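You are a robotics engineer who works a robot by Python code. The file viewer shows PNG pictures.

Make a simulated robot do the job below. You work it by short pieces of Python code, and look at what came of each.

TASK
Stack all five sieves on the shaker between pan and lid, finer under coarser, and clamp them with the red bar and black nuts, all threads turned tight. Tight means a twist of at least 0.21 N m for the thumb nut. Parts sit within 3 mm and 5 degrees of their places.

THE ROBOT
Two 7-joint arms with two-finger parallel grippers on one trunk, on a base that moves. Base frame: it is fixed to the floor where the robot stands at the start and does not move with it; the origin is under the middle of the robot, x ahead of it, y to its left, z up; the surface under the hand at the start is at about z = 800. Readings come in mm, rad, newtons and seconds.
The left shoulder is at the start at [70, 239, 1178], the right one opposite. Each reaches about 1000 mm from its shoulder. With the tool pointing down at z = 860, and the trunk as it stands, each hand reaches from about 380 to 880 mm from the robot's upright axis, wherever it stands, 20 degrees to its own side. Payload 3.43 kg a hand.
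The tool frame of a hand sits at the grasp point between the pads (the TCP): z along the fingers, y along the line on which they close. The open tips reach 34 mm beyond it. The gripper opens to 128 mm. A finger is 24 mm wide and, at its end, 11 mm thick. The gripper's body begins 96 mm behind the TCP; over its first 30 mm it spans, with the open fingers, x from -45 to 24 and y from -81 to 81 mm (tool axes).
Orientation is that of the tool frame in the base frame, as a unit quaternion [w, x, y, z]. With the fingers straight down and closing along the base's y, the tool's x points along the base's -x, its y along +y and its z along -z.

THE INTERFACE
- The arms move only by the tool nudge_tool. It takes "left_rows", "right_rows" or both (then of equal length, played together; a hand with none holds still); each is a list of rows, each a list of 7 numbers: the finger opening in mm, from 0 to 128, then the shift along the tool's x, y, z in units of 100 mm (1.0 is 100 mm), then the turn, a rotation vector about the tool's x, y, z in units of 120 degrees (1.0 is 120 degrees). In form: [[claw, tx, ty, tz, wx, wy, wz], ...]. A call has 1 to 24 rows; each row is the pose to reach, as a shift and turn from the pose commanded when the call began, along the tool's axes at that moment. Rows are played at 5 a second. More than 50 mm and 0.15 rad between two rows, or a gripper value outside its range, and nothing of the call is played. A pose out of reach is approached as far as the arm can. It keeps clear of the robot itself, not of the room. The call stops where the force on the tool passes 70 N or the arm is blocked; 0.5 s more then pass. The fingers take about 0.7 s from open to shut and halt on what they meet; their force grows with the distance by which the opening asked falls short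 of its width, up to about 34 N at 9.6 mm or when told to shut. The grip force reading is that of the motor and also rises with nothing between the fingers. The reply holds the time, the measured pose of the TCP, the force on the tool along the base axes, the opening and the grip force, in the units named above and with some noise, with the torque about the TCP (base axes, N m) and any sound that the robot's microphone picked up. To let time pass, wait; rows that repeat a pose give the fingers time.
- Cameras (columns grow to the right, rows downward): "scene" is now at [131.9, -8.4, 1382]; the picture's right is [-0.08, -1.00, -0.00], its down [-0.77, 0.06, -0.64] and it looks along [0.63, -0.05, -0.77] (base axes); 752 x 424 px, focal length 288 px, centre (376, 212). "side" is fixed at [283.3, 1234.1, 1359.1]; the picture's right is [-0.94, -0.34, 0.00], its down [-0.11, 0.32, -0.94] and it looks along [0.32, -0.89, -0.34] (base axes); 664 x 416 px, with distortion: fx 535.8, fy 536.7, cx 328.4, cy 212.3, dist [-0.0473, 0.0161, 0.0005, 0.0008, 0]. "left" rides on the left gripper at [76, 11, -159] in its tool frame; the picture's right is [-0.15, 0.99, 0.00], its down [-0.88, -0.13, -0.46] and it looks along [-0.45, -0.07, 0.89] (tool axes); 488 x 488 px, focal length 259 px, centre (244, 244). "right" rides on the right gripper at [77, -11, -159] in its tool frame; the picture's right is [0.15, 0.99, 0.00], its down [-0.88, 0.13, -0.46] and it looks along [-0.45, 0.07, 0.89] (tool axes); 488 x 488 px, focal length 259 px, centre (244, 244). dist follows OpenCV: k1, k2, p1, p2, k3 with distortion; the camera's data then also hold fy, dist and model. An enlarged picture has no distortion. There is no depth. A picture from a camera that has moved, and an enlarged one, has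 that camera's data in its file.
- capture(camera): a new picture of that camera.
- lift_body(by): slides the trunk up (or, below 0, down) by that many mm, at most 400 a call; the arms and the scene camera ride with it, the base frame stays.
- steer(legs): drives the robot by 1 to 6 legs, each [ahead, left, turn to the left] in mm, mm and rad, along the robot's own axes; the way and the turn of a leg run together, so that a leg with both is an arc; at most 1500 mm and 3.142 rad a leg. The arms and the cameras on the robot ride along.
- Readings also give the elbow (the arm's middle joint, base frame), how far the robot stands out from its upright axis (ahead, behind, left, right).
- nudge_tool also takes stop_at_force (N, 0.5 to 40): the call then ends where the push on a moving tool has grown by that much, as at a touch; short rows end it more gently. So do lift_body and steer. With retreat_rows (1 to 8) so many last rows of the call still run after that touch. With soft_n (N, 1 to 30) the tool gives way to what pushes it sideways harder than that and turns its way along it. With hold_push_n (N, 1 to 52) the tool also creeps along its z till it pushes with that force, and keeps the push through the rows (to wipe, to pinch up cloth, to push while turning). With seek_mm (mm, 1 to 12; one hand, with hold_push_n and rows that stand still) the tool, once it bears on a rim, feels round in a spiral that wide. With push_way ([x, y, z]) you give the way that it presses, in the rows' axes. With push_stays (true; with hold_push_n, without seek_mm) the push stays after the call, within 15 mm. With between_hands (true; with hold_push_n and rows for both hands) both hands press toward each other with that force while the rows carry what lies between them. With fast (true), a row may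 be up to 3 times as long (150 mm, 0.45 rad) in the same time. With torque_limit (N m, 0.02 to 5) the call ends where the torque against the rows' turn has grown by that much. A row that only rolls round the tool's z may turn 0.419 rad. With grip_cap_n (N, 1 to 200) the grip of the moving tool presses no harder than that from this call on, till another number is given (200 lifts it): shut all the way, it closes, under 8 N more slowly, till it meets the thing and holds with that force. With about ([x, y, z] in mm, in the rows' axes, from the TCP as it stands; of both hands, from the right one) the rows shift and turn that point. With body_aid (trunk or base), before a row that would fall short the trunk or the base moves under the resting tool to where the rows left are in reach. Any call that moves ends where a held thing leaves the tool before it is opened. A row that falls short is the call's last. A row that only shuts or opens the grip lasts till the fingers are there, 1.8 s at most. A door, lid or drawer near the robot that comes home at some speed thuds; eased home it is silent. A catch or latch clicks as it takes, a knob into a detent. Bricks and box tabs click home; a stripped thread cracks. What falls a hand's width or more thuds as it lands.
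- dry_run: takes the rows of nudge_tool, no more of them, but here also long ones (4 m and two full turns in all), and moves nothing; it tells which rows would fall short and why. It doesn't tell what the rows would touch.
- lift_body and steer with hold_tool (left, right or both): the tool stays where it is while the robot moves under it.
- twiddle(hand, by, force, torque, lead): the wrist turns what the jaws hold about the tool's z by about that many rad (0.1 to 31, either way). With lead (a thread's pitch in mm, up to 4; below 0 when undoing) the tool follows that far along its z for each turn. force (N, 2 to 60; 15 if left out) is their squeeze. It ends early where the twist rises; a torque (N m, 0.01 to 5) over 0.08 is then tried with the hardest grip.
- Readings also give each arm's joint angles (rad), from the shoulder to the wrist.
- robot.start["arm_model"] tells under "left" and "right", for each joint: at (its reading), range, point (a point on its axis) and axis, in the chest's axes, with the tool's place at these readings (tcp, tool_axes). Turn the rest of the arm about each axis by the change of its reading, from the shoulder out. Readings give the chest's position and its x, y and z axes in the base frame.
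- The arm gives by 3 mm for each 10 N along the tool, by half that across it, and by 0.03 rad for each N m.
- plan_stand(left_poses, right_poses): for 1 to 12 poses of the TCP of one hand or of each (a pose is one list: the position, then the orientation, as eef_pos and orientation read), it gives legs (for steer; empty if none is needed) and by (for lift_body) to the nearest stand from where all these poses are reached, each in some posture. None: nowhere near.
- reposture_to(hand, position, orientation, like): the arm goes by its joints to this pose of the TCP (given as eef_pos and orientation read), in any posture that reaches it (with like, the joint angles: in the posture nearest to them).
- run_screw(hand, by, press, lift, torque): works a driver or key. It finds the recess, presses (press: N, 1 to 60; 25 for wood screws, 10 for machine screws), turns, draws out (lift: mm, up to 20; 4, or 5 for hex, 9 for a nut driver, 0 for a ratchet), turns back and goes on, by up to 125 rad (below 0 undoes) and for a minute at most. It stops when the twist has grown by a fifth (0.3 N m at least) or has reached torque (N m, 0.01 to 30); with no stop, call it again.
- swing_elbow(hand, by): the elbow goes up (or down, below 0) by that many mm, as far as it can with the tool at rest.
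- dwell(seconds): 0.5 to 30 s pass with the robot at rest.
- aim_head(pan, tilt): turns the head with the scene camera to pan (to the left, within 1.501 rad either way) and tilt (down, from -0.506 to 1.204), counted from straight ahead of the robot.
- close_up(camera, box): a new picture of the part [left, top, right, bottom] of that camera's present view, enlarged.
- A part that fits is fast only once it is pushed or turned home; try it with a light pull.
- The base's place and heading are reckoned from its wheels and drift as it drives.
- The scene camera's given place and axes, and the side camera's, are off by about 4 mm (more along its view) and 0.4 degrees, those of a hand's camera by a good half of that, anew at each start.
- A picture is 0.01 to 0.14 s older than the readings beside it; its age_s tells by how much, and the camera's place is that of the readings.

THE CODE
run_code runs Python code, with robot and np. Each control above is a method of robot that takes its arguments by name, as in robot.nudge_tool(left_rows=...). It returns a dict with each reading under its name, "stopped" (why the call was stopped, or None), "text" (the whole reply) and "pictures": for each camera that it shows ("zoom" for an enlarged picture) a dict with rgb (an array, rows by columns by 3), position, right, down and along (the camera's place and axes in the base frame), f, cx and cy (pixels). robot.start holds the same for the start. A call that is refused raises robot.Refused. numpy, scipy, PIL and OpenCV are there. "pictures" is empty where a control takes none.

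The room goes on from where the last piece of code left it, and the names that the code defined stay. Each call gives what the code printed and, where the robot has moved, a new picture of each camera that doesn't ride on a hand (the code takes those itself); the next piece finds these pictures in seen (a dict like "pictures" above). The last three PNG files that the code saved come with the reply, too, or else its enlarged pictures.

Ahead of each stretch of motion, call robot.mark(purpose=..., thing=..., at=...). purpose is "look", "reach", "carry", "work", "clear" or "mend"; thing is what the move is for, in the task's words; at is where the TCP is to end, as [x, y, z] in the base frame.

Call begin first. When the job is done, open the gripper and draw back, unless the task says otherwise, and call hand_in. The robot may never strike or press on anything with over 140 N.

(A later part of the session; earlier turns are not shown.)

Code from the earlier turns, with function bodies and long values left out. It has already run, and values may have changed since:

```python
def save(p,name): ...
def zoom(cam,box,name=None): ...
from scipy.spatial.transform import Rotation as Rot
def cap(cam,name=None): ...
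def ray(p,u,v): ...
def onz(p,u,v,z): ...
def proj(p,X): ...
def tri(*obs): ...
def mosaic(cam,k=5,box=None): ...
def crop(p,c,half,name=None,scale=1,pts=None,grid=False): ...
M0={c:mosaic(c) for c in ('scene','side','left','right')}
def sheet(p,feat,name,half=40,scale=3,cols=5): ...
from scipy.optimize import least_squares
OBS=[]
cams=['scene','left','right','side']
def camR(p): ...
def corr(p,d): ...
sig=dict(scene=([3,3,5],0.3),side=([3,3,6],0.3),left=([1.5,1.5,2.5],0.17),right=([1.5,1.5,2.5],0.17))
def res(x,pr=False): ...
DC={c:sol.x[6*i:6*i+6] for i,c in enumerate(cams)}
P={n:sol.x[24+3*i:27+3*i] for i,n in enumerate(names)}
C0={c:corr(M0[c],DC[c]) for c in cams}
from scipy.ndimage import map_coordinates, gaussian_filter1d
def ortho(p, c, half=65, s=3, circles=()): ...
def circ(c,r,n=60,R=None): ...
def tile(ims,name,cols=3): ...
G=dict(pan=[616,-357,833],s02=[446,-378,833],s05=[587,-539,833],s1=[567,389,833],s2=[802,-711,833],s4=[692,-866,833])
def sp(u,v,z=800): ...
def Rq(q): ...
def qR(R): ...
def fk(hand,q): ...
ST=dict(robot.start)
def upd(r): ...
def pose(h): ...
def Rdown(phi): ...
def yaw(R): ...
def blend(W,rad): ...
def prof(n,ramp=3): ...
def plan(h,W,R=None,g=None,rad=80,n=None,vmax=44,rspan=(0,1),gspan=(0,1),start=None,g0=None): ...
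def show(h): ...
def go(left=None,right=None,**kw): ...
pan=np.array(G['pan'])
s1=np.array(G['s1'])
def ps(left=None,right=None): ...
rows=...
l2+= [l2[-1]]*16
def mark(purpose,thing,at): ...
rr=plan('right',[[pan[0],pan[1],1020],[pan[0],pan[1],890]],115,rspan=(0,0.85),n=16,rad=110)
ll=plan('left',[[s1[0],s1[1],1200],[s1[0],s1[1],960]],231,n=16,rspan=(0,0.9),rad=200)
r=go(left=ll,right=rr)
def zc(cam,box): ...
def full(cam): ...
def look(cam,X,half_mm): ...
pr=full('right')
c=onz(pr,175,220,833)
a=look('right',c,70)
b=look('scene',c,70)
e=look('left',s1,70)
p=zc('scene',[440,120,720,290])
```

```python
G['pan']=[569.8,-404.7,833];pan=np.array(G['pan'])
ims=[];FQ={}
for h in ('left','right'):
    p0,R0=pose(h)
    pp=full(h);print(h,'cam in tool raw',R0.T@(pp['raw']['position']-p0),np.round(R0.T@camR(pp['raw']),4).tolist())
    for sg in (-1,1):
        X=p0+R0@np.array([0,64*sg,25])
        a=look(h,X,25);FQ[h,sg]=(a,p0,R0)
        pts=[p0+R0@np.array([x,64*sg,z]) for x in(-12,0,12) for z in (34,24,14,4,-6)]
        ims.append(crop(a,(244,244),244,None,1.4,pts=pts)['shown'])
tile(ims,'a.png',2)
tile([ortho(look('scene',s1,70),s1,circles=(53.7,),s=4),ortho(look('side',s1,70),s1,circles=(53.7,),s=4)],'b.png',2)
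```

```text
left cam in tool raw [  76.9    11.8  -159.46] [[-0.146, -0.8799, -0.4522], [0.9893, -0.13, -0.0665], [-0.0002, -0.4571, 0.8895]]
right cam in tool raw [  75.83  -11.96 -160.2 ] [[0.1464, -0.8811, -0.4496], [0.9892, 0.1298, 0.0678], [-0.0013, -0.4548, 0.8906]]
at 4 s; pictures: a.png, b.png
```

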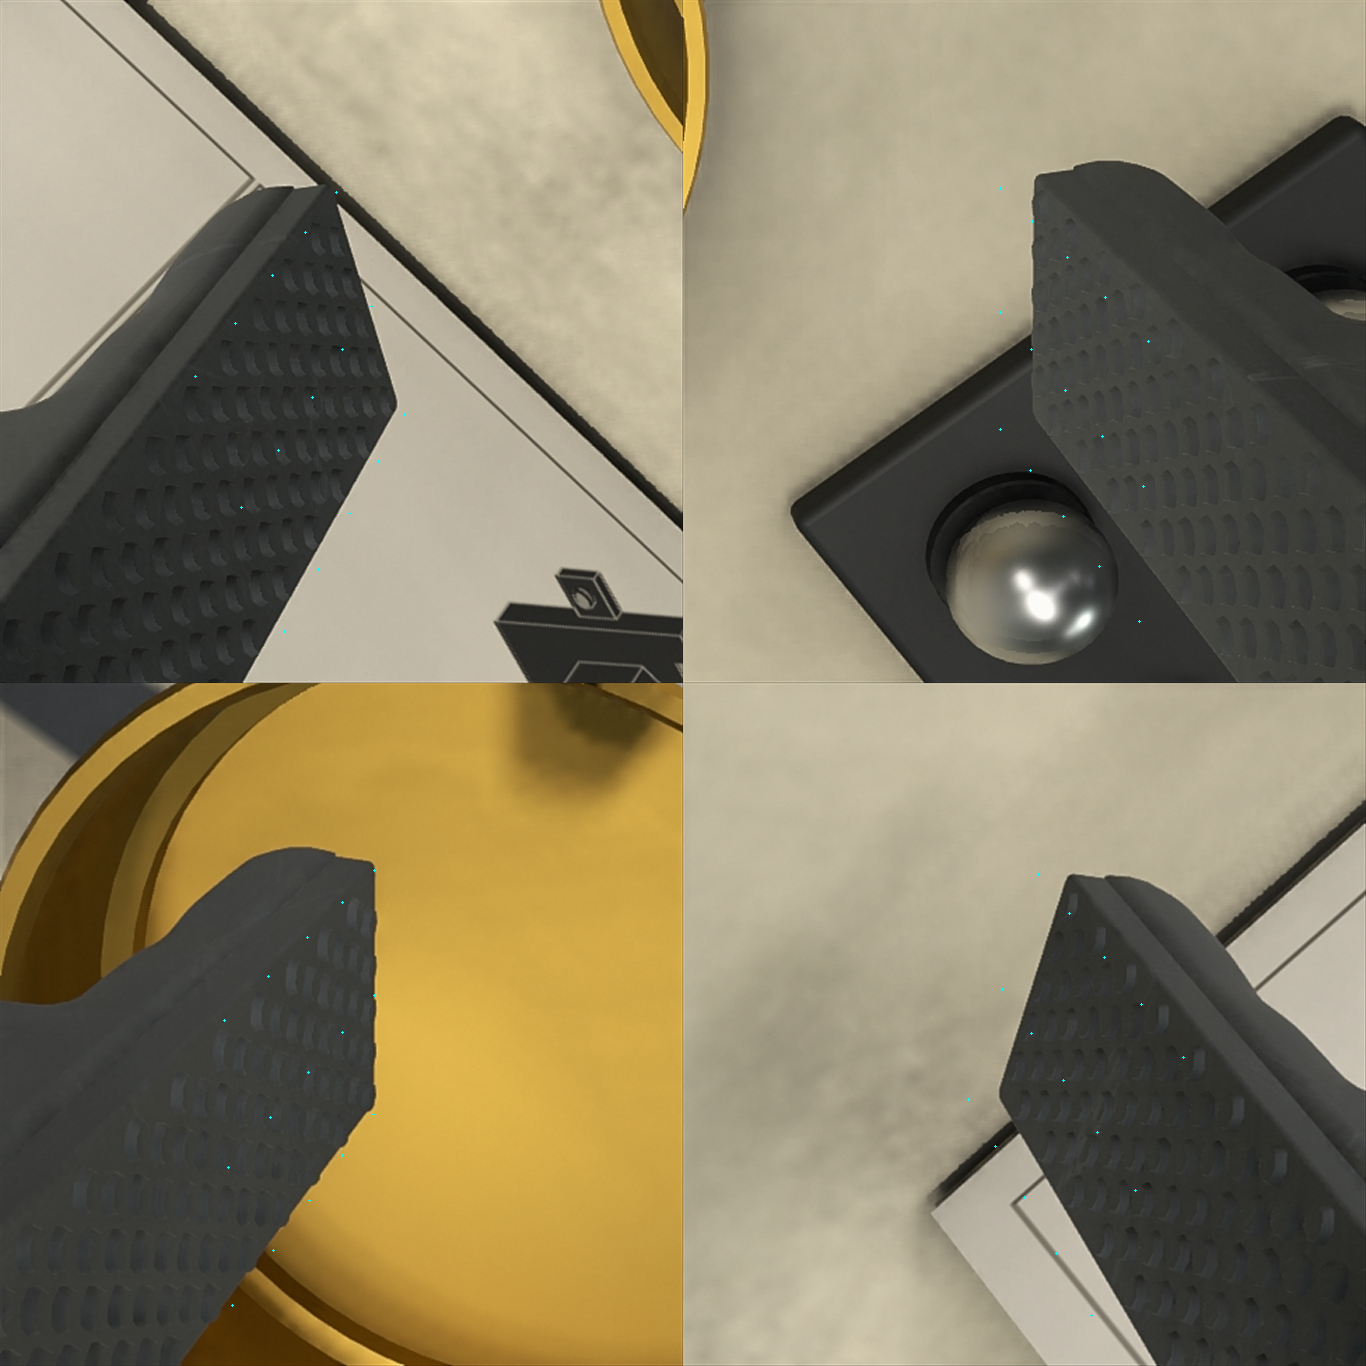

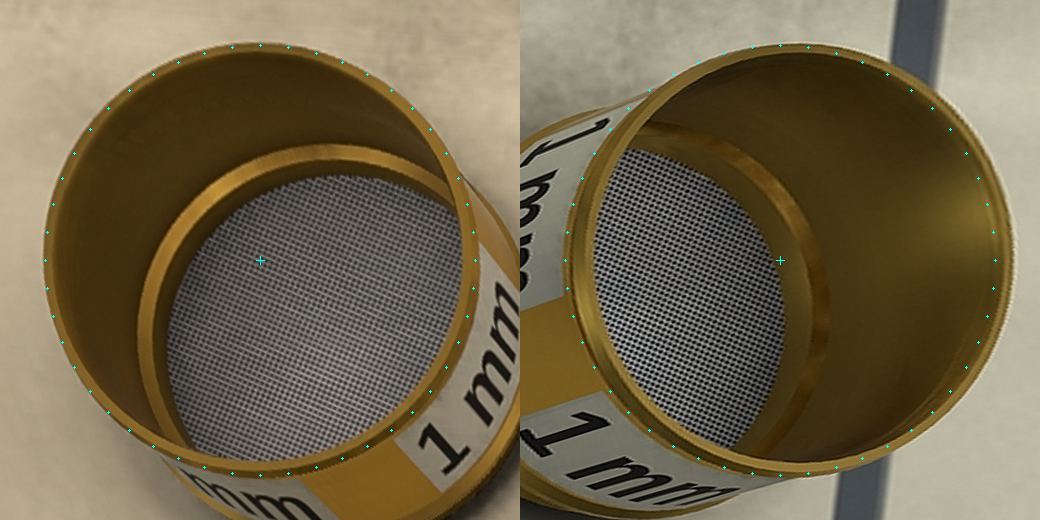

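```python
def fitc(p,c,radii=(51.5,54.0),search=6,R=None,step=0.1,nth=120,scales=(0.99,0.995,1,1.005,1.01),sig=0.2):
    c=np.array(c,float);R=np.eye(3) if R is None else R
    for it,(sr,st) in enumerate(((search,0.5),(0.8,0.1))):
        th=np.linspace(0,2*np.pi,nth,endpoint=False);rs=np.arange(max(0.05,min(radii)-sr*1.5-2),max(radii)+sr*1.5+2,step)
        X=c+(np.stack([np.outer(np.cos(th),rs),np.outer(np.sin(th),rs),np.zeros((nth,len(rs)))],-1).reshape(-1,3))@R.T
        uv=proj(p,X);im=p['rgb'].astype(float)
        pr=np.stack([map_coordinates(im[...,ch],[uv[:,1],uv[:,0]],order=1,mode='nearest').reshape(nth,-1) for ch in range(3)],-1)
        g=np.linalg.norm(gaussian_filter1d(pr,(0.5 if it==0 else sig)/step,axis=1,order=1),axis=-1)/step
        g=g/(g.max(1,keepdims=True)+15)
        d=np.arange(-sr,sr+1e-6,st);DX,DY=np.meshgrid(d,d,indexing='ij');best=(-1,)
        al=DX[...,None]*np.cos(th)+DY[...,None]*np.sin(th);pe=-DX[...,None]*np.sin(th)+DY[...,None]*np.cos(th)
        for s_ in scales:
            S=0
            for r_ in radii:
                rr_=al+np.sqrt(np.maximum((r_*s_)**2-pe**2,0));ii=np.clip((rr_-rs[0])/step,0,len(rs)-1.001);i0=ii.astype(int);fr=ii-i0
                S=S+(g[np.arange(nth),i0]*(1-fr)+g[np.arange(nth),i0+1]*fr).mean(-1)
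            i=np.unravel_index(S.argmax(),S.shape)
            if S[i]>best[0]: best=(S[i],DX[i],DY[i],s_)
        c=c+R@np.array([best[1],best[2],0])
    return c,round(best[0]/len(radii),2),best[3]
DB=[(c,{k_:M0[c][k_] for k_ in('position','right','down','along')},n,a_,b_,0.25) for c,n,a_,b_ in OBS]
LM={n:P[n].copy() for n in P}
def addobs(cam,p,n,X,sg=0.3):
    Y=camR(p).T@(np.array(X)-p['position']);DB.append((cam,p['raw'],n,Y[0]/Y[2],Y[1]/Y[2],sg))
    if n not in LM: LM[n]=np.array(X,float)
for c in cams: C0[c]['raw']={k_:M0[c][k_] for k_ in('position','right','down','along')}
ims=[]
G['pan0']=[613.9,-358,833]
for n,cs in (('pan0',('scene','left','right')),('s02',('scene','left','right')),('s05',('scene','right')),('s1',('scene','left')),('s2',('scene',)),('s4',('scene',))):
    for c in cs:
        X,s_,k_=fitc(C0[c],G[n],search=3);print(n,c,X,s_,k_);addobs(c,C0[c],n,X,0.4)
for n,c in (('pan','right'),('pan','scene'),('s02','right'),('s1','left'),('s1','scene'),('s02','scene')):
    p=look(c,G[n],70);X,s_,k_=fitc(p,G[n]);print('now',n,c,X,s_,k_);addobs(c,p,n,X,0.4);ims.append(ortho(p,X,circles=(54,)))
for n,c,rad in (('ynut','right',(4.2,)),('black','right',(5,))):
    p=look(c,LM[n],25);X,s_,k_=fitc(p,LM[n],rad,search=3);print('now',n,c,X,LM[n],s_,k_);addobs(c,p,n,X);ims.append(ortho(p,X,half=19.5,s=10,circles=rad))
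tile(ims,'a.png',4)
```

```text
pan0 scene [ 613.7 -357.3  833. ] 0.46 1.005
pan0 left [ 613.8 -358.6  833. ] 0.58 0.995
pan0 right [ 614.1 -356.6  833. ] 0.7 0.995
s02 scene [ 447.1 -381.2  833. ] 0.58 0.995
s02 left [ 445.8 -381.6  833. ] 0.68 0.995
s02 right [ 446.2 -379.6  833. ] 0.7 0.995
s05 scene [ 587.2 -540.6  833. ] 0.44 0.99
s05 right [ 586.5 -539.3  833. ] 0.7 0.995
s1 scene [571.5 393.2 833. ] 0.55 0.995
s1 left [570.5 393.1 833. ] 0.74 0.995
s2 scene [ 798.1 -716.8  833. ] 0.41 0.99
s4 scene [ 690.1 -874.   833. ] 0.41 0.99
now pan right [ 569.9 -404.9  833. ] 0.52 1.005
now pan scene [ 569.4 -404.8  833. ] 0.41 0.99
now s02 right [ 446.4 -380.9  833. ] 0.39 1
now s1 left [569.5 387.9 833. ] 0.63 1
now s1 scene [571.4 393.1 833. ] 0.5 0.995
now s02 scene [ 447.  -381.3  833. ] 0.49 0.995
now ynut right [ 591.27 -215.32  817.4 ] [ 590.17 -215.42  817.4 ] 0.27 1.01
now black right [ 518.3  -261.84  812.29] [ 517.5  -261.54  812.29] 0.25 1.01
at 4 s; pictures: a.png
```

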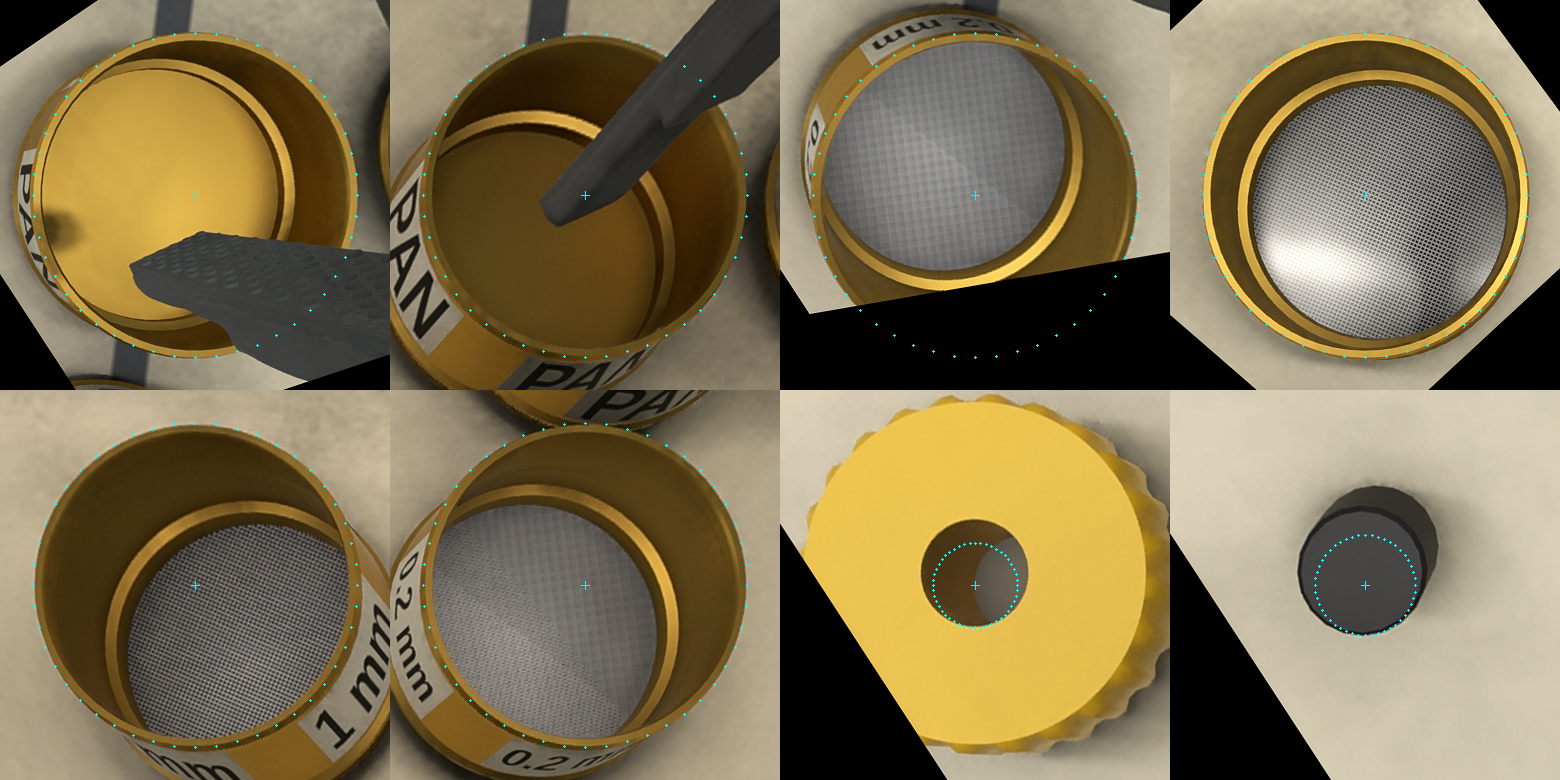

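```python
DB=DB[:-2]
for n,c,rad in (('ynut','right',(5.35,)),('black','right',(6.3,))):
    p=look(c,LM[n],25);X,s_,k_=fitc(p,LM[n]+[2,0,0],rad,search=1.5,scales=np.arange(0.9,1.1,0.01));print('now',n,c,X,LM[n],s_,k_);addobs(c,p,n,X)
FO=[]
for h,sg,pts in (('left',-1,((328,185),(398,405))),('left',1,((352,175),(350,412))),('right',-1,((375,180),(375,425))),('right',1,((386,192),(316,412)))):
    q=crop(FQ[h,sg][0],(244,244),244,None,1.4)
    for sx,(u,v) in zip((1,-1),pts): FO.append((h,sg,sx,(u-q['cx'])/q['f'],(v-q['cy'])/q['f']))
# given camera pose in the tool frame
CT={}
for h in ('left','right'):
    p0=np.array(robot.start[h+'_eef_pos']);R0=Rq(robot.start[h+'_orientation']);p1,R1=pose(h);pp=full(h)['raw']
    ts=[R0.T@(M0[h]['position']-p0),R1.T@(pp['position']-p1)];Rs=Rot.from_matrix([R0.T@camR(M0[h]),R1.T@camR(pp)])
    print(h,ts,np.degrees((Rs[0].inv()*Rs[1]).as_rotvec()))
    Rm=Rs.mean().as_matrix();CT[h]=dict(position=np.mean(ts+[np.array(dict(left=[76,11,-159],right=[77,-11,-159])[h])],0),right=Rm[:,0],down=Rm[:,1],along=Rm[:,2])
def solve(pose_sig=(0.01,0.002),pr=True):
    names=list(LM);keys=[]
    def key(c,raw): return (c,)+tuple(np.round(raw['position']/3))
    for c,raw,*_ in DB:
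        if key(c,raw) not in keys: keys.append(key(c,raw))
    nL=len(names)*3
    def res(x,pr=False):
        D={c:x[6*i:6*i+6] for i,c in enumerate(cams)};Pn={n:x[24+3*i:27+3*i] for i,n in enumerate(names)}
        fg=x[24+nL:27+nL];E=x[27+nL:].reshape(-1,6);r=[]
        for c,raw,n,a,b,sg in DB:
            C=corr(raw,D[c]+E[keys.index(key(c,raw))]);Y=camR(C).T@(Pn[n]-C['position']);e=np.array([Y[0]/Y[2]-a,Y[1]/Y[2]-b])*Y[2]
            if pr and np.linalg.norm(e)>0.6: print(c,n,e,end='; ')
            r+=list(e/sg)
        for h,sg,sx,a,b in FO:
            C=corr(CT[h],D[h]);Y=camR(C).T@(np.array([sx*fg[0],sg*fg[1],fg[2]])-C['position']);e=np.array([Y[0]/Y[2]-a,Y[1]/Y[2]-b])*Y[2]
            if pr: print('tip',h,e,end='; ')
            r+=list(e/0.6)
        r+=list((fg-[12,64,34])/[0.5,1.5,1.5])
        for c in cams: r+=list(D[c][:3]/sig[c][0])+list(np.degrees(D[c][3:])/sig[c][1])
        for e in E: r+=list(e[:3]/pose_sig[0])+list(np.degrees(e[3:])/pose_sig[1])
        for a,b in (('rodL','rodR'),('hL','hC'),('hC','hR'),('boltL','boltR'),('vbolt','vbolt2'),('boltL','vbolt'),('pan','s02'),('pan0','s02'),('s05','s02'),('s1','s02'),('s2','s02'),('s4','s02')): r.append((Pn[a][2]-Pn[b][2])/0.2)
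        r.append((np.linalg.norm(Pn['rodL']-Pn['rodR'])-144)/0.2)
        return np.array(r)
    x0=np.concatenate([DC[c] for c in cams]+[LM[n] for n in names]+[[12,64,34],np.zeros(6*len(keys))])
    sol=least_squares(res,x0,x_scale='jac',max_nfev=8);x=sol.x
    D={c:x[6*i:6*i+6] for i,c in enumerate(cams)};Pn={n:x[24+3*i:27+3*i] for i,n in enumerate(names)}
    if pr:
        res(x,True);print('\ncost',sol.cost,'finger',x[24+nL:27+nL])
        for c in cams: print(c,D[c][:3],np.degrees(D[c][3:]))
        for k_,e in zip(keys,x[27+nL:].reshape(-1,6)): print(k_[0],e[:3],np.degrees(e[3:]),end='; ')
        print({n:Pn[n].round(1).tolist() for n in names})
    return D,Pn
D1,P1=solve()
D2,P2=solve((1,0.15))
```

```text
now ynut right [ 592.47 -215.22  817.4 ] [ 590.17 -215.42  817.4 ] 0.93 1.0
now black right [ 519.8  -261.54  812.29] [ 517.5  -261.54  812.29] 0.68 1.0300000000000002
left [array([  75.88,   11.85, -160.4 ]), array([  76.9 ,   11.8 , -159.46])] [-0.1  -0.06 -0.11]
right [array([  78.04,  -11.02, -160.77]), array([  75.83,  -11.96, -160.2 ])] [ 0.14  0.18 -0.04]
scene holder [-0.33  0.56]; scene pan0 [ 0.34 -0.61]; tip left [ 0.38 -0.21]; tip left [ 0.2  -0.11]; tip left [ 0.12 -0.22]; tip left [0.2  0.09]; tip right [-0.26  0.31]; tip right [-0.33 -0.  ]; tip right [-0.24 -0.07]; tip right [-0.27  0.14]; 
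cost 23.89033264714459 finger [11.83 65.22 33.54]
scene [ 0.35 -0.54  0.97] [0.16 0.3  0.26]
left [-1.95  0.23  0.83] [-0.08 -0.14 -0.21]
right [-0.9   1.34  2.01] [-0.05 -0.09  0.02]
side [0.36 1.02 1.47] [0.08 0.15 0.08]
scene [-0.  0.  0.] [-0. -0. -0.]; left [-0. -0. -0.] [ 0. -0. -0.]; right [ 0.  0. -0.] [-0.  0.  0.]; side [0. 0. 0.] [0. 0. 0.]; right [ 0. -0.  0.] [0. 0. 0.]; scene [ 0. -0. -0.] [0. 0. 0.]; left [0. 0. 0.] [-0.  0.  0.]; {'rodL': [555.1, 29.8, 1071.4], 'rodR': [537.3, -113.1, 1071.5], 'hL': [415.1, 35.0, 812.4], 'hC': [409.9, -36.8, 812.4], 'hR': [404.7, -108.6, 812.5], 'boltL': [560.6, 69.3, 808.6], 'boltR': [532.8, -153.5, 808.6], 'nut1': [468.2, -543.4, 818.3], 'ynut': [591.7, -217.6, 818.0], 'white': [432.2, -203.6, 819.8], 'black': [519.1, -263.6, 812.8], 'cage': [512.2, 177.3, 824.1], 'vbolt': [419.7, -579.0, 808.6], 'vbolt2': [403.2, -712.3, 808.6], 'holder': [685.3, 72.9, 903.7], 'pan0': [614.3, -358.8, 835.7], 's02': [447.3, -381.7, 835.7], 's05': [587.0, -540.8, 835.7], 's1': [571.0, 387.5, 835.7], 's2': [798.1, -717.7, 835.7], 's4': [690.2, -874.5, 835.7], 'pan': [569.2, -405.4, 835.7]}
scene pan0 [ 0.29 -0.57]; tip left [ 0.13 -0.05]; tip left [-0.03  0.06]; tip left [-0.17 -0.23]; tip left [-0.07  0.06]; tip right [-0.06  0.25]; tip right [-0.15 -0.07]; tip right [-0.04 -0.06]; tip right [-0.07  0.15]; 
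cost 19.992108875531596 finger [11.86 65.38 33.89]
scene [ 1.12 -0.8   0.44] [0.11 0.2  0.23]
left [-2.15  0.2   0.59] [-0.03 -0.04 -0.12]
right [-1.13  1.29  1.84] [-0.04 -0.08 -0.02]
side [1.02 0.38 0.69] [0.05 0.1  0.05]
scene [ 0.05 -0.02 -0.  ] [0.01 0.03 0.02]; left [-0.76  0.13 -0.19] [-0.01 -0.02 -0.08]; right [0.41 0.07 0.03] [ 0.01 -0.01  0.01]; side [0.11 0.04 0.02] [0.01 0.03 0.01]; right [-0.02 -0.24  0.24] [ 0.02  0.02 -0.01]; scene [ 0.07 -0.06  0.02] [0.01 0.02 0.04]; left [0.2  0.42 0.1 ] [-0.05  0.02  0.  ]; {'rodL': [554.8, 29.5, 1071.7], 'rodR': [537.0, -113.4, 1071.8], 'hL': [414.6, 35.0, 812.7], 'hC': [409.4, -36.9, 812.7], 'hR': [404.3, -108.7, 812.7], 'boltL': [560.2, 69.3, 808.8], 'boltR': [532.5, -153.5, 808.8], 'nut1': [467.9, -543.2, 818.5], 'ynut': [591.2, -217.5, 818.2], 'white': [431.9, -203.6, 820.1], 'black': [518.7, -263.6, 813.0], 'cage': [511.7, 177.3, 824.3], 'vbolt': [419.5, -578.9, 808.8], 'vbolt2': [403.0, -712.1, 808.8], 'holder': [685.0, 72.9, 903.9], 'pan0': [614.0, -358.7, 835.7], 's02': [447.1, -381.6, 835.8], 's05': [586.8, -540.6, 835.8], 's1': [570.8, 388.0, 835.8], 's2': [797.6, -717.0, 835.8], 's4': [689.9, -873.6, 835.8], 'pan': [568.9, -405.3, 835.8]}
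at 4 s; pictures: 232_zoom.png, 234_zoom.png
```

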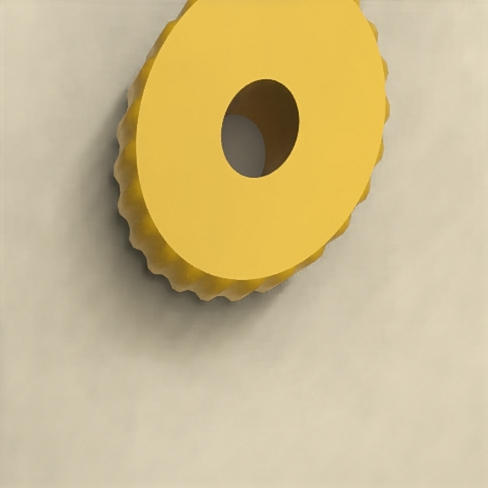

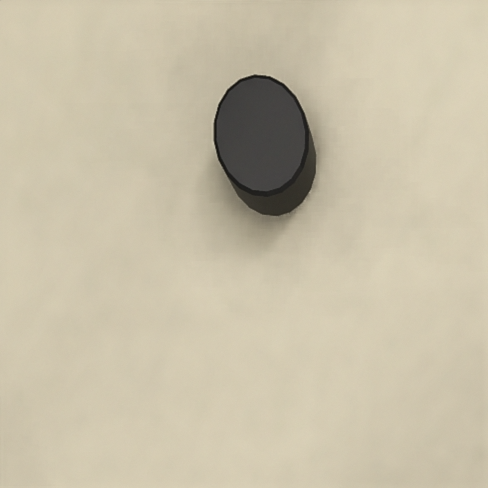

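```python
DC.update(D1);LM.update(P1)
for c in cams:
    raw=C0[c]['raw'];C0[c]=corr(M0[c],DC[c]);C0[c]['raw']=raw
CTS={'left':[],'right':[]}
def pose(h):
    p=cap(h);R=camR(p)@camR(CT[h]).T;R=Rot.from_matrix(R).as_matrix();t=p['position']-R@CT[h]['position']
    return t,R
def show(h):
    p,R=pose(h);pe=np.array(ST[h+'_eef_pos']);Re=Rq(ST[h+'_orientation'])
    CTS[h].append(np.r_[R.T@(pe-p),np.degrees(Rot.from_matrix(R.T@Re).as_rotvec())])
    print(h,p,'yaw %.2f'%yaw(R),'tilt',np.degrees(R[:2,2]),'F',ST[h+'_contact_force'],'T',ST[h+'_wrist_torque'],'w',ST[h+'_grip_width'],'gf',ST[h+'_finger_force'],'q',ST[h+'_joint angles'],'elbow',ST[h+'_elbow'])
def grip(h,g,n=1,**kw): return go(**{h:[[float(g),0,0,0,0,0,0]]*n},**kw)
s1=LM['s1'];b=np.array([s1[0],s1[1],800.5])
crop(C0['side'],(568.8,390.5,816),(200,130),'b.png',3,pts=np.vstack([circ(b+[0,0,35],52.5),circ(b+[0,0,8],53.7),circ(b,49)]));
pan=LM['pan']
mark('reach','pan',[pan[0],pan[1],846.5])
r=go(right=plan('right',[[pan[0],pan[1],890],[pan[0],pan[1],846.5]],115,rad=30,vmax=22))
a=look('right',pan,75);print(fitc(a,pan,(51.1,53.7)));save(a,'a.png')
```

```text
t 6.5 stopped: None chest [4.1, 0.1, 1178.9] []
right [ 568.42 -405.92  847.47] yaw 114.82 tilt [-0.09 -0.12] F [0.2, -0.6, -0.8] T [0.0, -0.02, 0.01] w 128.2 gf 0.0 q [1.792, 1.025, -2.145, 1.805, -1.548, 1.171, -1.26] elbow [312.4, -592.6, 1216.5]
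(array([ 569.01, -404.13,  835.74]), np.float64(0.64), 1)
at 7 s; pictures: scene, side, b.png, a.png
```

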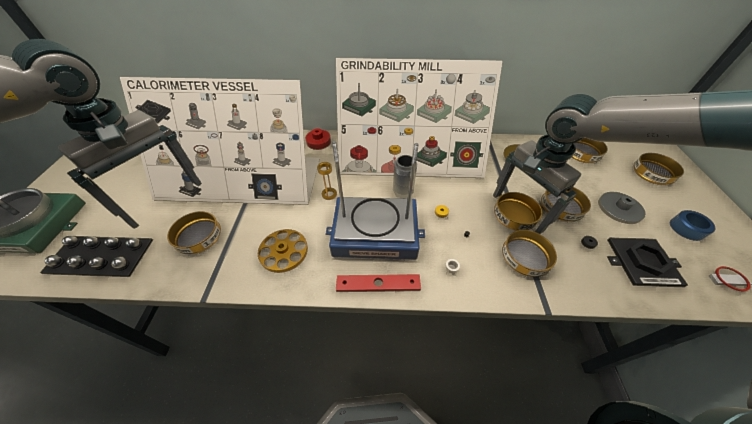

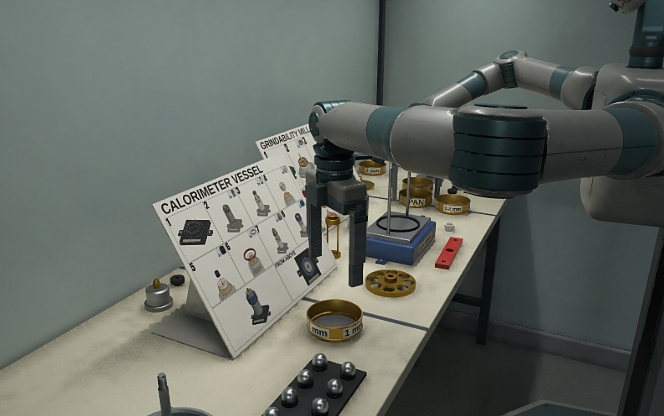

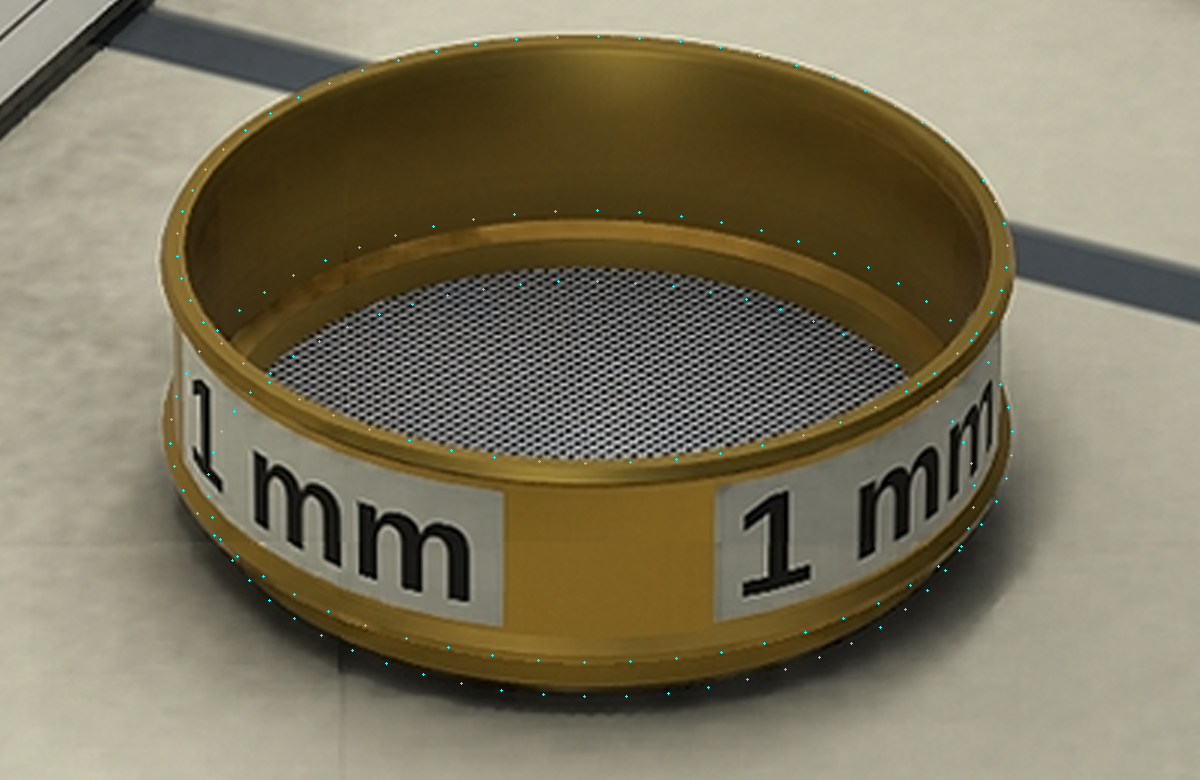

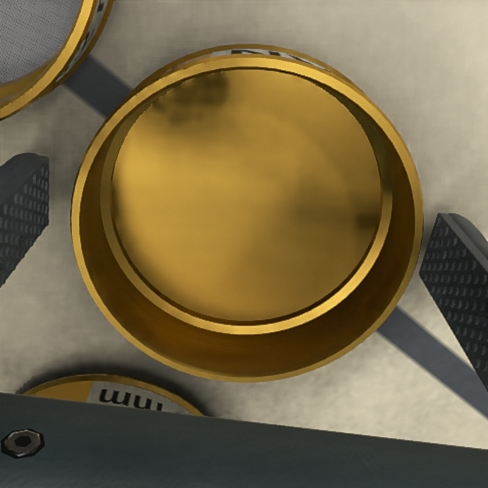

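```python
RIM=(51.1,53.7)
def inhand(h,zt,radii=RIM,half=75,search=5,name=None,scales=np.arange(0.97,1.031,0.003)):
    p,R=pose(h);c=p+R@np.array([0,0,zt]);a=look(h,c,half);X,s_,k_=fitc(a,c,radii,R=R,search=search,scales=scales)
    o=R.T@(X-p);print('in hand',o,'score',s_,'scale %.3f'%k_,'world',X)
    if name: crop(a,(244,244),244,name,1.5,pts=circ(X,radii[-1]*k_,R=R))
    return o
addobs('right',a,'pan',fitc(a,pan,RIM)[0],0.4)
r=grip('right',94)
zt=pose('right')[0][2]-835.7
o=inhand('right',zt)
SH=(LM['rodL']+LM['rodR'])/2
assert 100<ST['right_grip_width']<110
mark('carry','pan',[SH[0],SH[1],909])
p0=pose('right')[0]
r=go(right=plan('right',[[p0[0],p0[1],960],[555,-230,1140],[SH[0],SH[1],1140]],115,rad=[90,90]))
o=inhand('right',zt,name='a.png')
cap('right','b.png');
```

```text
t 7.1 stopped: None chest [4.0, 0.1, 1178.9] []
right [ 568.23 -407.17  847.84] yaw 115.27 tilt [-0.2  -0.08] F [0.7, 0.7, 0.2] T [-0.02, 0.02, -0.03] w 107.0 gf 33.8 q [1.791, 1.025, -2.143, 1.803, -1.546, 1.171, -1.269] elbow [312.7, -594.9, 1212.0]
in hand [ 1.2   0.1  12.14] score 0.61 scale 1.003 world [ 567.76 -406.06  835.7 ]
t 11.5 stopped: None chest [4.9, 1.3, 1178.4] []
right [ 546.92  -41.26 1140.72] yaw 115.19 tilt [ 0.15 -0.09] F [0.4, 0.3, -1.7] T [0.03, 0.01, 0.01] w 107.0 gf 33.7 q [2.173, 0.344, -1.852, 1.738, -1.026, 1.436, -0.733] elbow [414.7, -356.2, 1404.2]
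in hand [ 1.2   0.2  12.14] score 0.62 scale 1.000 world [ 546.62  -40.11 1128.57]
at 12 s; pictures: scene, side, a.png, b.png
```

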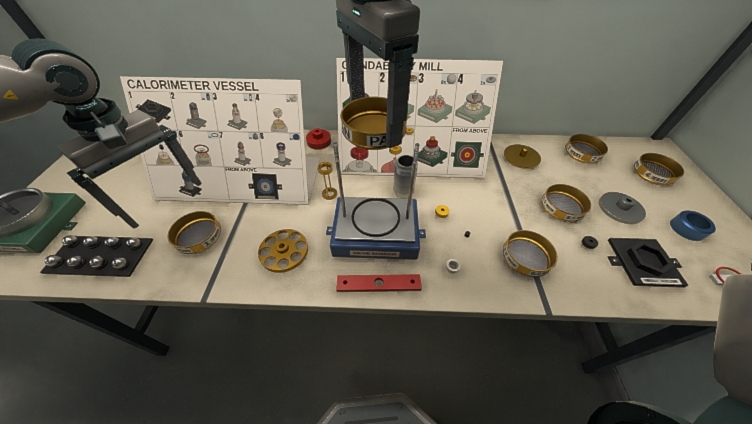

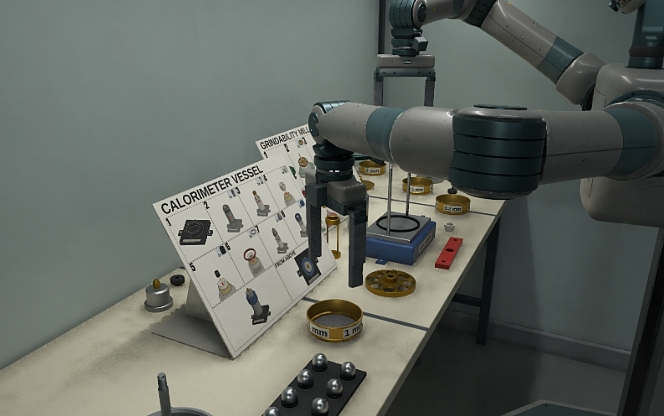

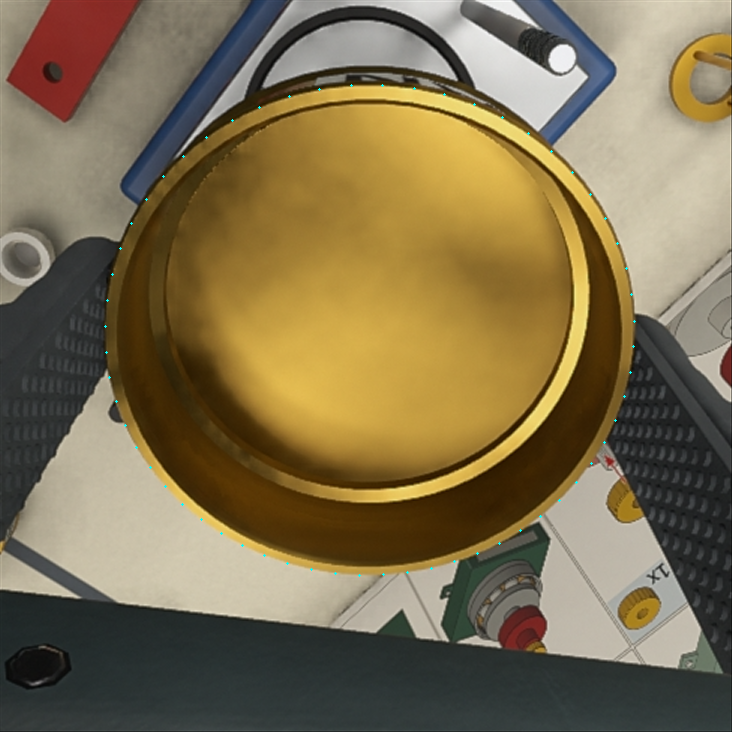

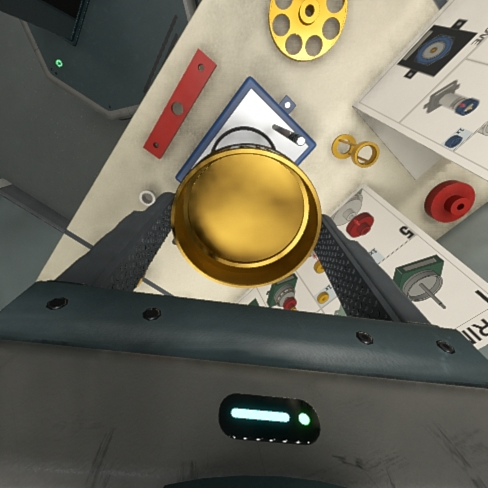

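```python
RAD=dict(rodL=3.2,rodR=3.2,hL=5.2,hR=5.2,hC=10.5,boltL=4.5,boltR=4.5,ynut=5.35,black=6.4,cage=6.2,nut1=4.3)
def check(cam,ns,add=True,name='a.png',search=2.5,zs={}):
    ims=[];out={}
    for n in ns:
        X0=LM[n].copy();p=look(cam,X0,RAD[n]+8);X,s_,k_=fitc(p,X0,(RAD[n],),search=search,scales=np.arange(0.85,1.15,0.01),nth=60,step=0.05,sig=0.12)
        print(cam,n,X,'d',X-LM[n],'score',s_,'r %.2f'%(k_*RAD[n]));out[n]=X
        if add and s_>0.5: addobs(cam,p,n,X)
        ims.append(ortho(p,X,half=15,s=10,circles=(RAD[n]*k_,)))
    if name: tile(ims,name,min(5,len(ims)))
    return out
check('right',['rodL','hL','hC','hR','boltL']);
p0,R0=pose('right')
a=look('side',p0+[0,0,150],110)
pts=[[LM[n][0],LM[n][1],p0[2]+z] for n in('rodL','rodR') for z in range(103,164,5)]
crop(a,(332,207),(332,207),'b.png',2,pts=pts);
print([R0.T@(LM[n]-p0) for n in('rodL','rodR')])
```

```text
right rodL [ 555.57   28.64 1071.42] d [ 0.5 -1.2  0. ] score 0.94 r 3.04
right hL [414.99  34.15 812.42] d [-0.1 -0.9  0. ] score 0.87 r 5.25
right hC [409.46 -37.81 812.44] d [-0.4 -1.   0. ] score 0.8 r 10.40
right hR [ 404.3  -109.93  812.47] d [-0.4 -1.3  0. ] score 0.83 r 5.10
right boltL [560.59  68.39 808.61] d [ 0.  -0.9  0. ] score 0.9 r 4.19
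[array([61.04, 37.52, 69.21]), array([-60.73, -39.35,  69.26])]
at 12 s; pictures: a.png, b.png
```

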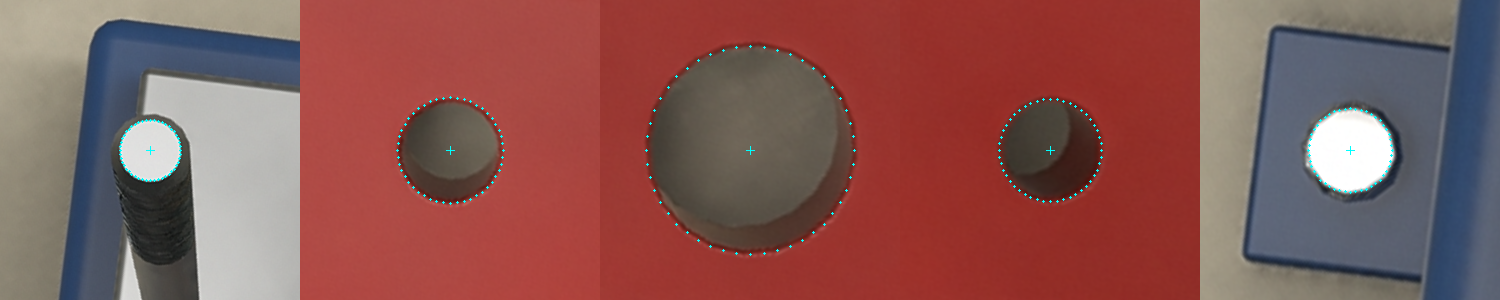

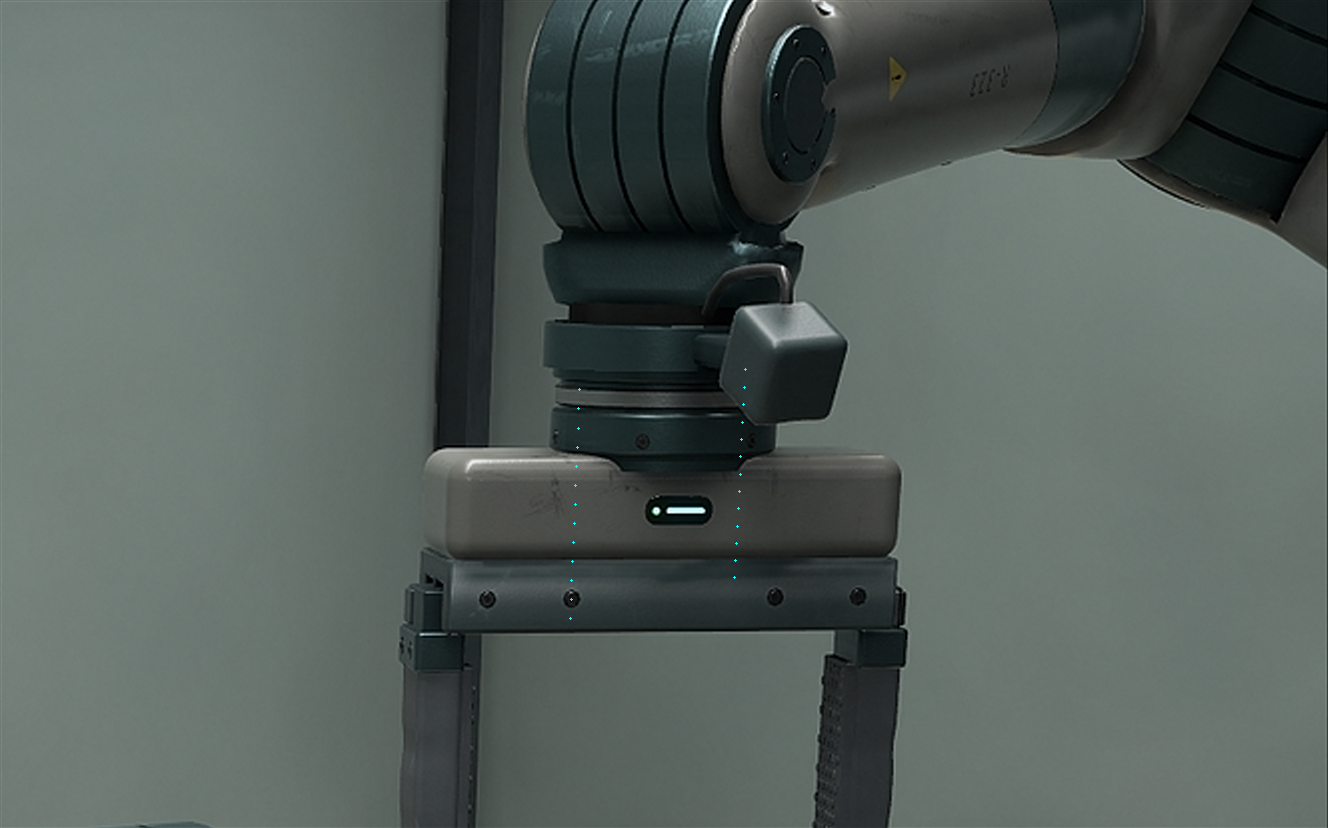

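```python
D1,P1=solve((0.2,0.03));DC.update(D1);LM.update(P1)
SH=(LM['rodL']+LM['rodR'])/2;print(SH)
o=inhand('right',zt)
Rt=Rdown(115)
def tcp_for(target,o,R): return np.array(target,float)-R@np.array(o)
tg=tcp_for([SH[0],SH[1],862.5+35.2+12],o,Rt)
r=go(right=plan('right',[tg],Rt,vmax=32))
o=inhand('right',zt,name='a.png')
p=look('scene',[SH[0],SH[1],880],70);save(p,'b.png')
p=look('side',[SH[0],SH[1],880],70);save(p,'c.png')
```

```text
scene holder [-0.31  0.56]; scene pan0 [ 0.35 -0.62]; right pan [-0.29  0.54]; tip left [ 0.52 -0.31]; tip left [ 0.34 -0.21]; tip left [ 0.19 -0.35]; tip left [ 0.28 -0.05]; tip right [-0.15  0.45]; tip right [-0.23  0.15]; tip right [-0.08  0.07]; tip right [-0.1   0.29]; 
cost 29.828022865414145 finger [11.84 65.28 33.8 ]
scene [ 1.02 -1.12  0.96] [0.1  0.25 0.27]
left [-2.29  0.42  0.78] [-0.03 -0.09 -0.19]
right [-1.2   1.16  2.14] [-0.03 -0.05  0.03]
side [0.37 0.02 2.09] [0.04 0.16 0.04]
scene [ 0.01 -0.   -0.03] [ 0.  0. -0.]; left [-0.24  0.07 -0.01] [-0.   -0.02 -0.01]; right [0.05 0.07 0.04] [-0.01 -0.01  0.  ]; side [0. 0. 0.] [0. 0. 0.]; right [-0.04 -0.08  0.01] [ 0.01 -0.   -0.  ]; scene [-0.   -0.    0.04] [-0. -0.  0.]; left [0.05 0.04 0.01] [-0.01  0.01  0.  ]; right [-0.07  0.13  0.01] [-0.01 -0.01 -0.  ]; right [ 0.1  -0.21 -0.06] [0.02 0.02 0.  ]; {'rodL': [555.1, 29.4, 1071.5], 'rodR': [537.3, -113.5, 1071.6], 'hL': [414.9, 34.8, 812.8], 'hC': [409.6, -37.0, 812.9], 'hR': [404.5, -108.8, 812.9], 'boltL': [560.3, 69.1, 808.9], 'boltR': [532.6, -153.6, 808.9], 'nut1': [467.9, -543.1, 818.5], 'ynut': [591.3, -217.6, 818.3], 'white': [432.0, -203.6, 820.2], 'black': [518.8, -263.6, 813.0], 'cage': [511.9, 177.0, 824.5], 'vbolt': [419.5, -578.7, 808.9], 'vbolt2': [403.0, -711.9, 808.9], 'holder': [685.1, 72.7, 903.9],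 'pan0': [613.9, -358.7, 835.8], 's02': [447.1, -381.6, 835.9], 's05': [586.7, -540.5, 835.9], 's1': [570.9, 387.4, 835.9], 's2': [797.2, -716.8, 835.9], 's4': [689.5, -873.3, 835.9], 'pan': [568.8, -404.8, 835.9]}
[ 546.19  -42.04 1071.59]
in hand [ 1.4  -0.   12.14] score 0.65 scale 1.000 world [ 546.35  -40.01 1128.57]
t 14.0 stopped: None chest [5.3, 1.7, 1176.7] []
right [546.53 -42.26 920.25] yaw 114.72 tilt [-0.05 -0.07] F [1.0, 0.2, -1.2] T [0.03, 0.01, -0.01] w 107.0 gf 34.0 q [1.904, 0.305, -2.065, 1.871, -1.361, 1.119, -0.562] elbow [469.3, -343.6, 1298.0]
in hand [ 1.4  -0.   12.14] score 0.59 scale 1.000 world [545.94 -41.   908.1 ]
at 14 s; pictures: scene, side, a.png, b.png, c.png
```

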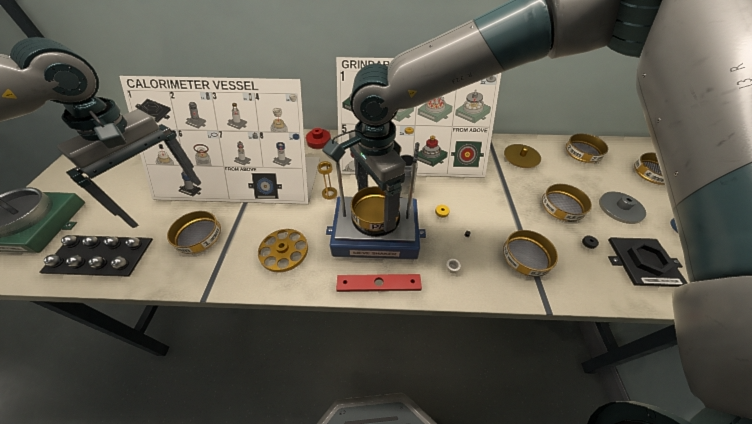

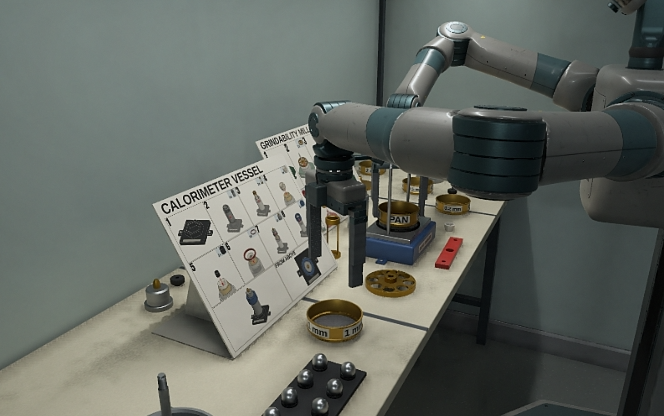

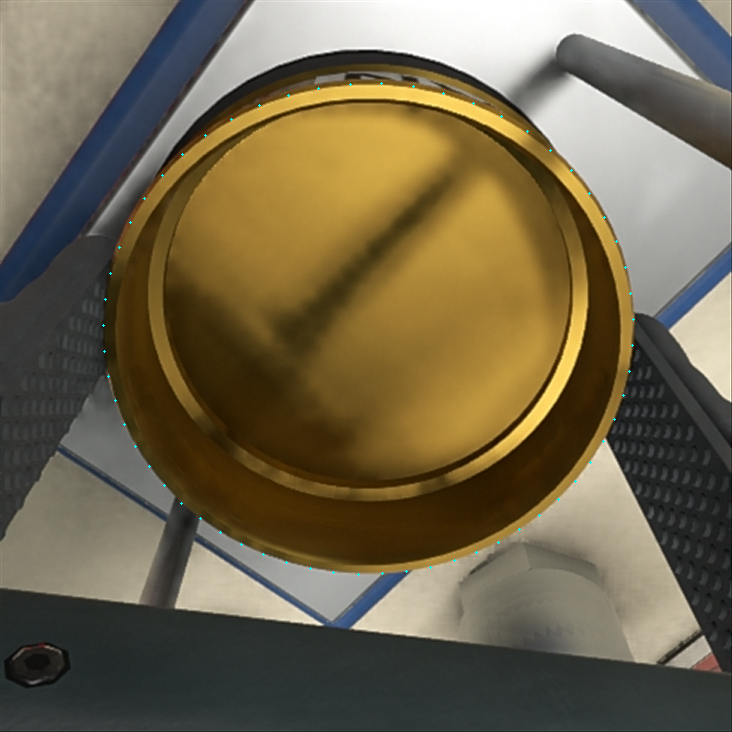

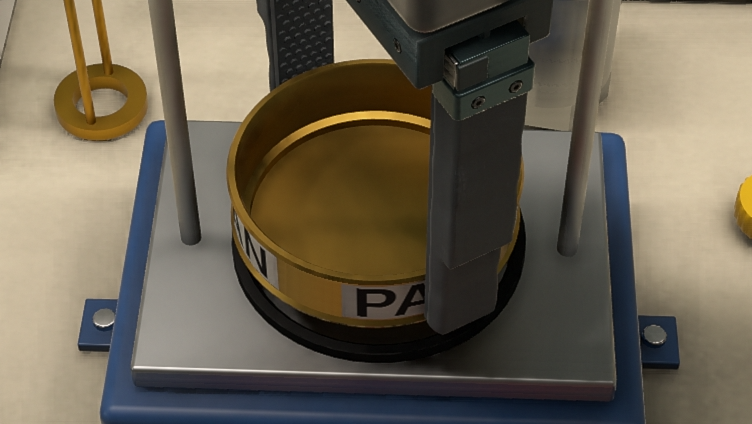

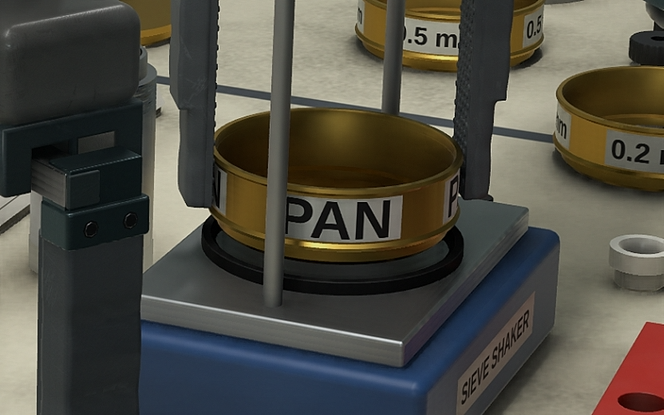

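```python
a=look('right',[SH[0],SH[1],867],85)
crop(a,(244,244),244,'a.png',2,pts=np.vstack([circ([SH[0],SH[1],867.5],56),circ([LM['rodL'][0],LM['rodL'][1],862.5],4,16)]));
tg=tcp_for([SH[0],SH[1],862.5+35.2-3],o,Rt)
r=go(right=plan('right',[tg+[0,0,9],tg],Rt,rad=3,n=5,rspan=(0,0.4)),stop_at_force=5)
print(r['text'])
o=inhand('right',zt)
p=look('side',[SH[0],SH[1],880],70);save(p,'c.png')
```

```text
t 15.3 stopped: None chest [4.8, 1.6, 1176.8] []
right [547.42 -42.99 910.11] yaw 114.70 tilt [-0.08 -0.15] F [0.1, -0.1, 1.9] T [-0.06, 0.12, 0.03] w 107.0 gf 34.2 q [1.885, 0.304, -2.072, 1.866, -1.379, 1.11, -0.56] elbow [471.5, -342.7, 1292.2]
clock: 15.3
left_eef_pos: [569.1, 393.5, 961.6]
left_orientation: [-0.002, -0.43, 0.903, 0.0]
left_contact_force: [1.4, 0.2, -0.2]
left_wrist_torque: [-0.03, -0.01, 0.01]
left_grip_width: 128.0
left_finger_force: 0.0
left_joint angles: [1.78, 1.073, -1.792, 1.845, -1.485, 1.504, -1.492]
left_elbow: [298.1, 600.4, 1218.3]
right_eef_pos: [547.6, -41.4, 909.6]
right_orientation: [0.0, 0.539, 0.842, -0.002]
right_contact_force: [0.1, -0.1, 1.9]
right_wrist_torque: [-0.06, 0.12, 0.03]
right_grip_width: 107.0
right_finger_force: 34.2
right_joint angles: [1.885, 0.304, -2.072, 1.866, -1.379, 1.11, -0.56]
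right_elbow: [471.5, -342.7, 1292.2]
right joints allow a turn about the tool's z of: [3.84, -2.443]
trunk travel left (down, up): [-658.0, 282.0]
robot x, y, heading: [3.5, 1.8, -0.001]
stands out: [641.0, 299.0, 681.0, 414.0]
chest position: [4.8, 1.6, 1176.8]
chest axes: [[1.0, 0.0, -0.0039], [0.0, 1.0, -0.0013], [0.0039, 0.0013, 1.0]]
head pan, tilt: [-0.08, 0.878]
in hand [ 1.4   0.   12.14] score 0.59 scale 1.000 world [546.82 -41.75 897.97]
at 15 s; pictures: scene, side, a.png, c.png
```

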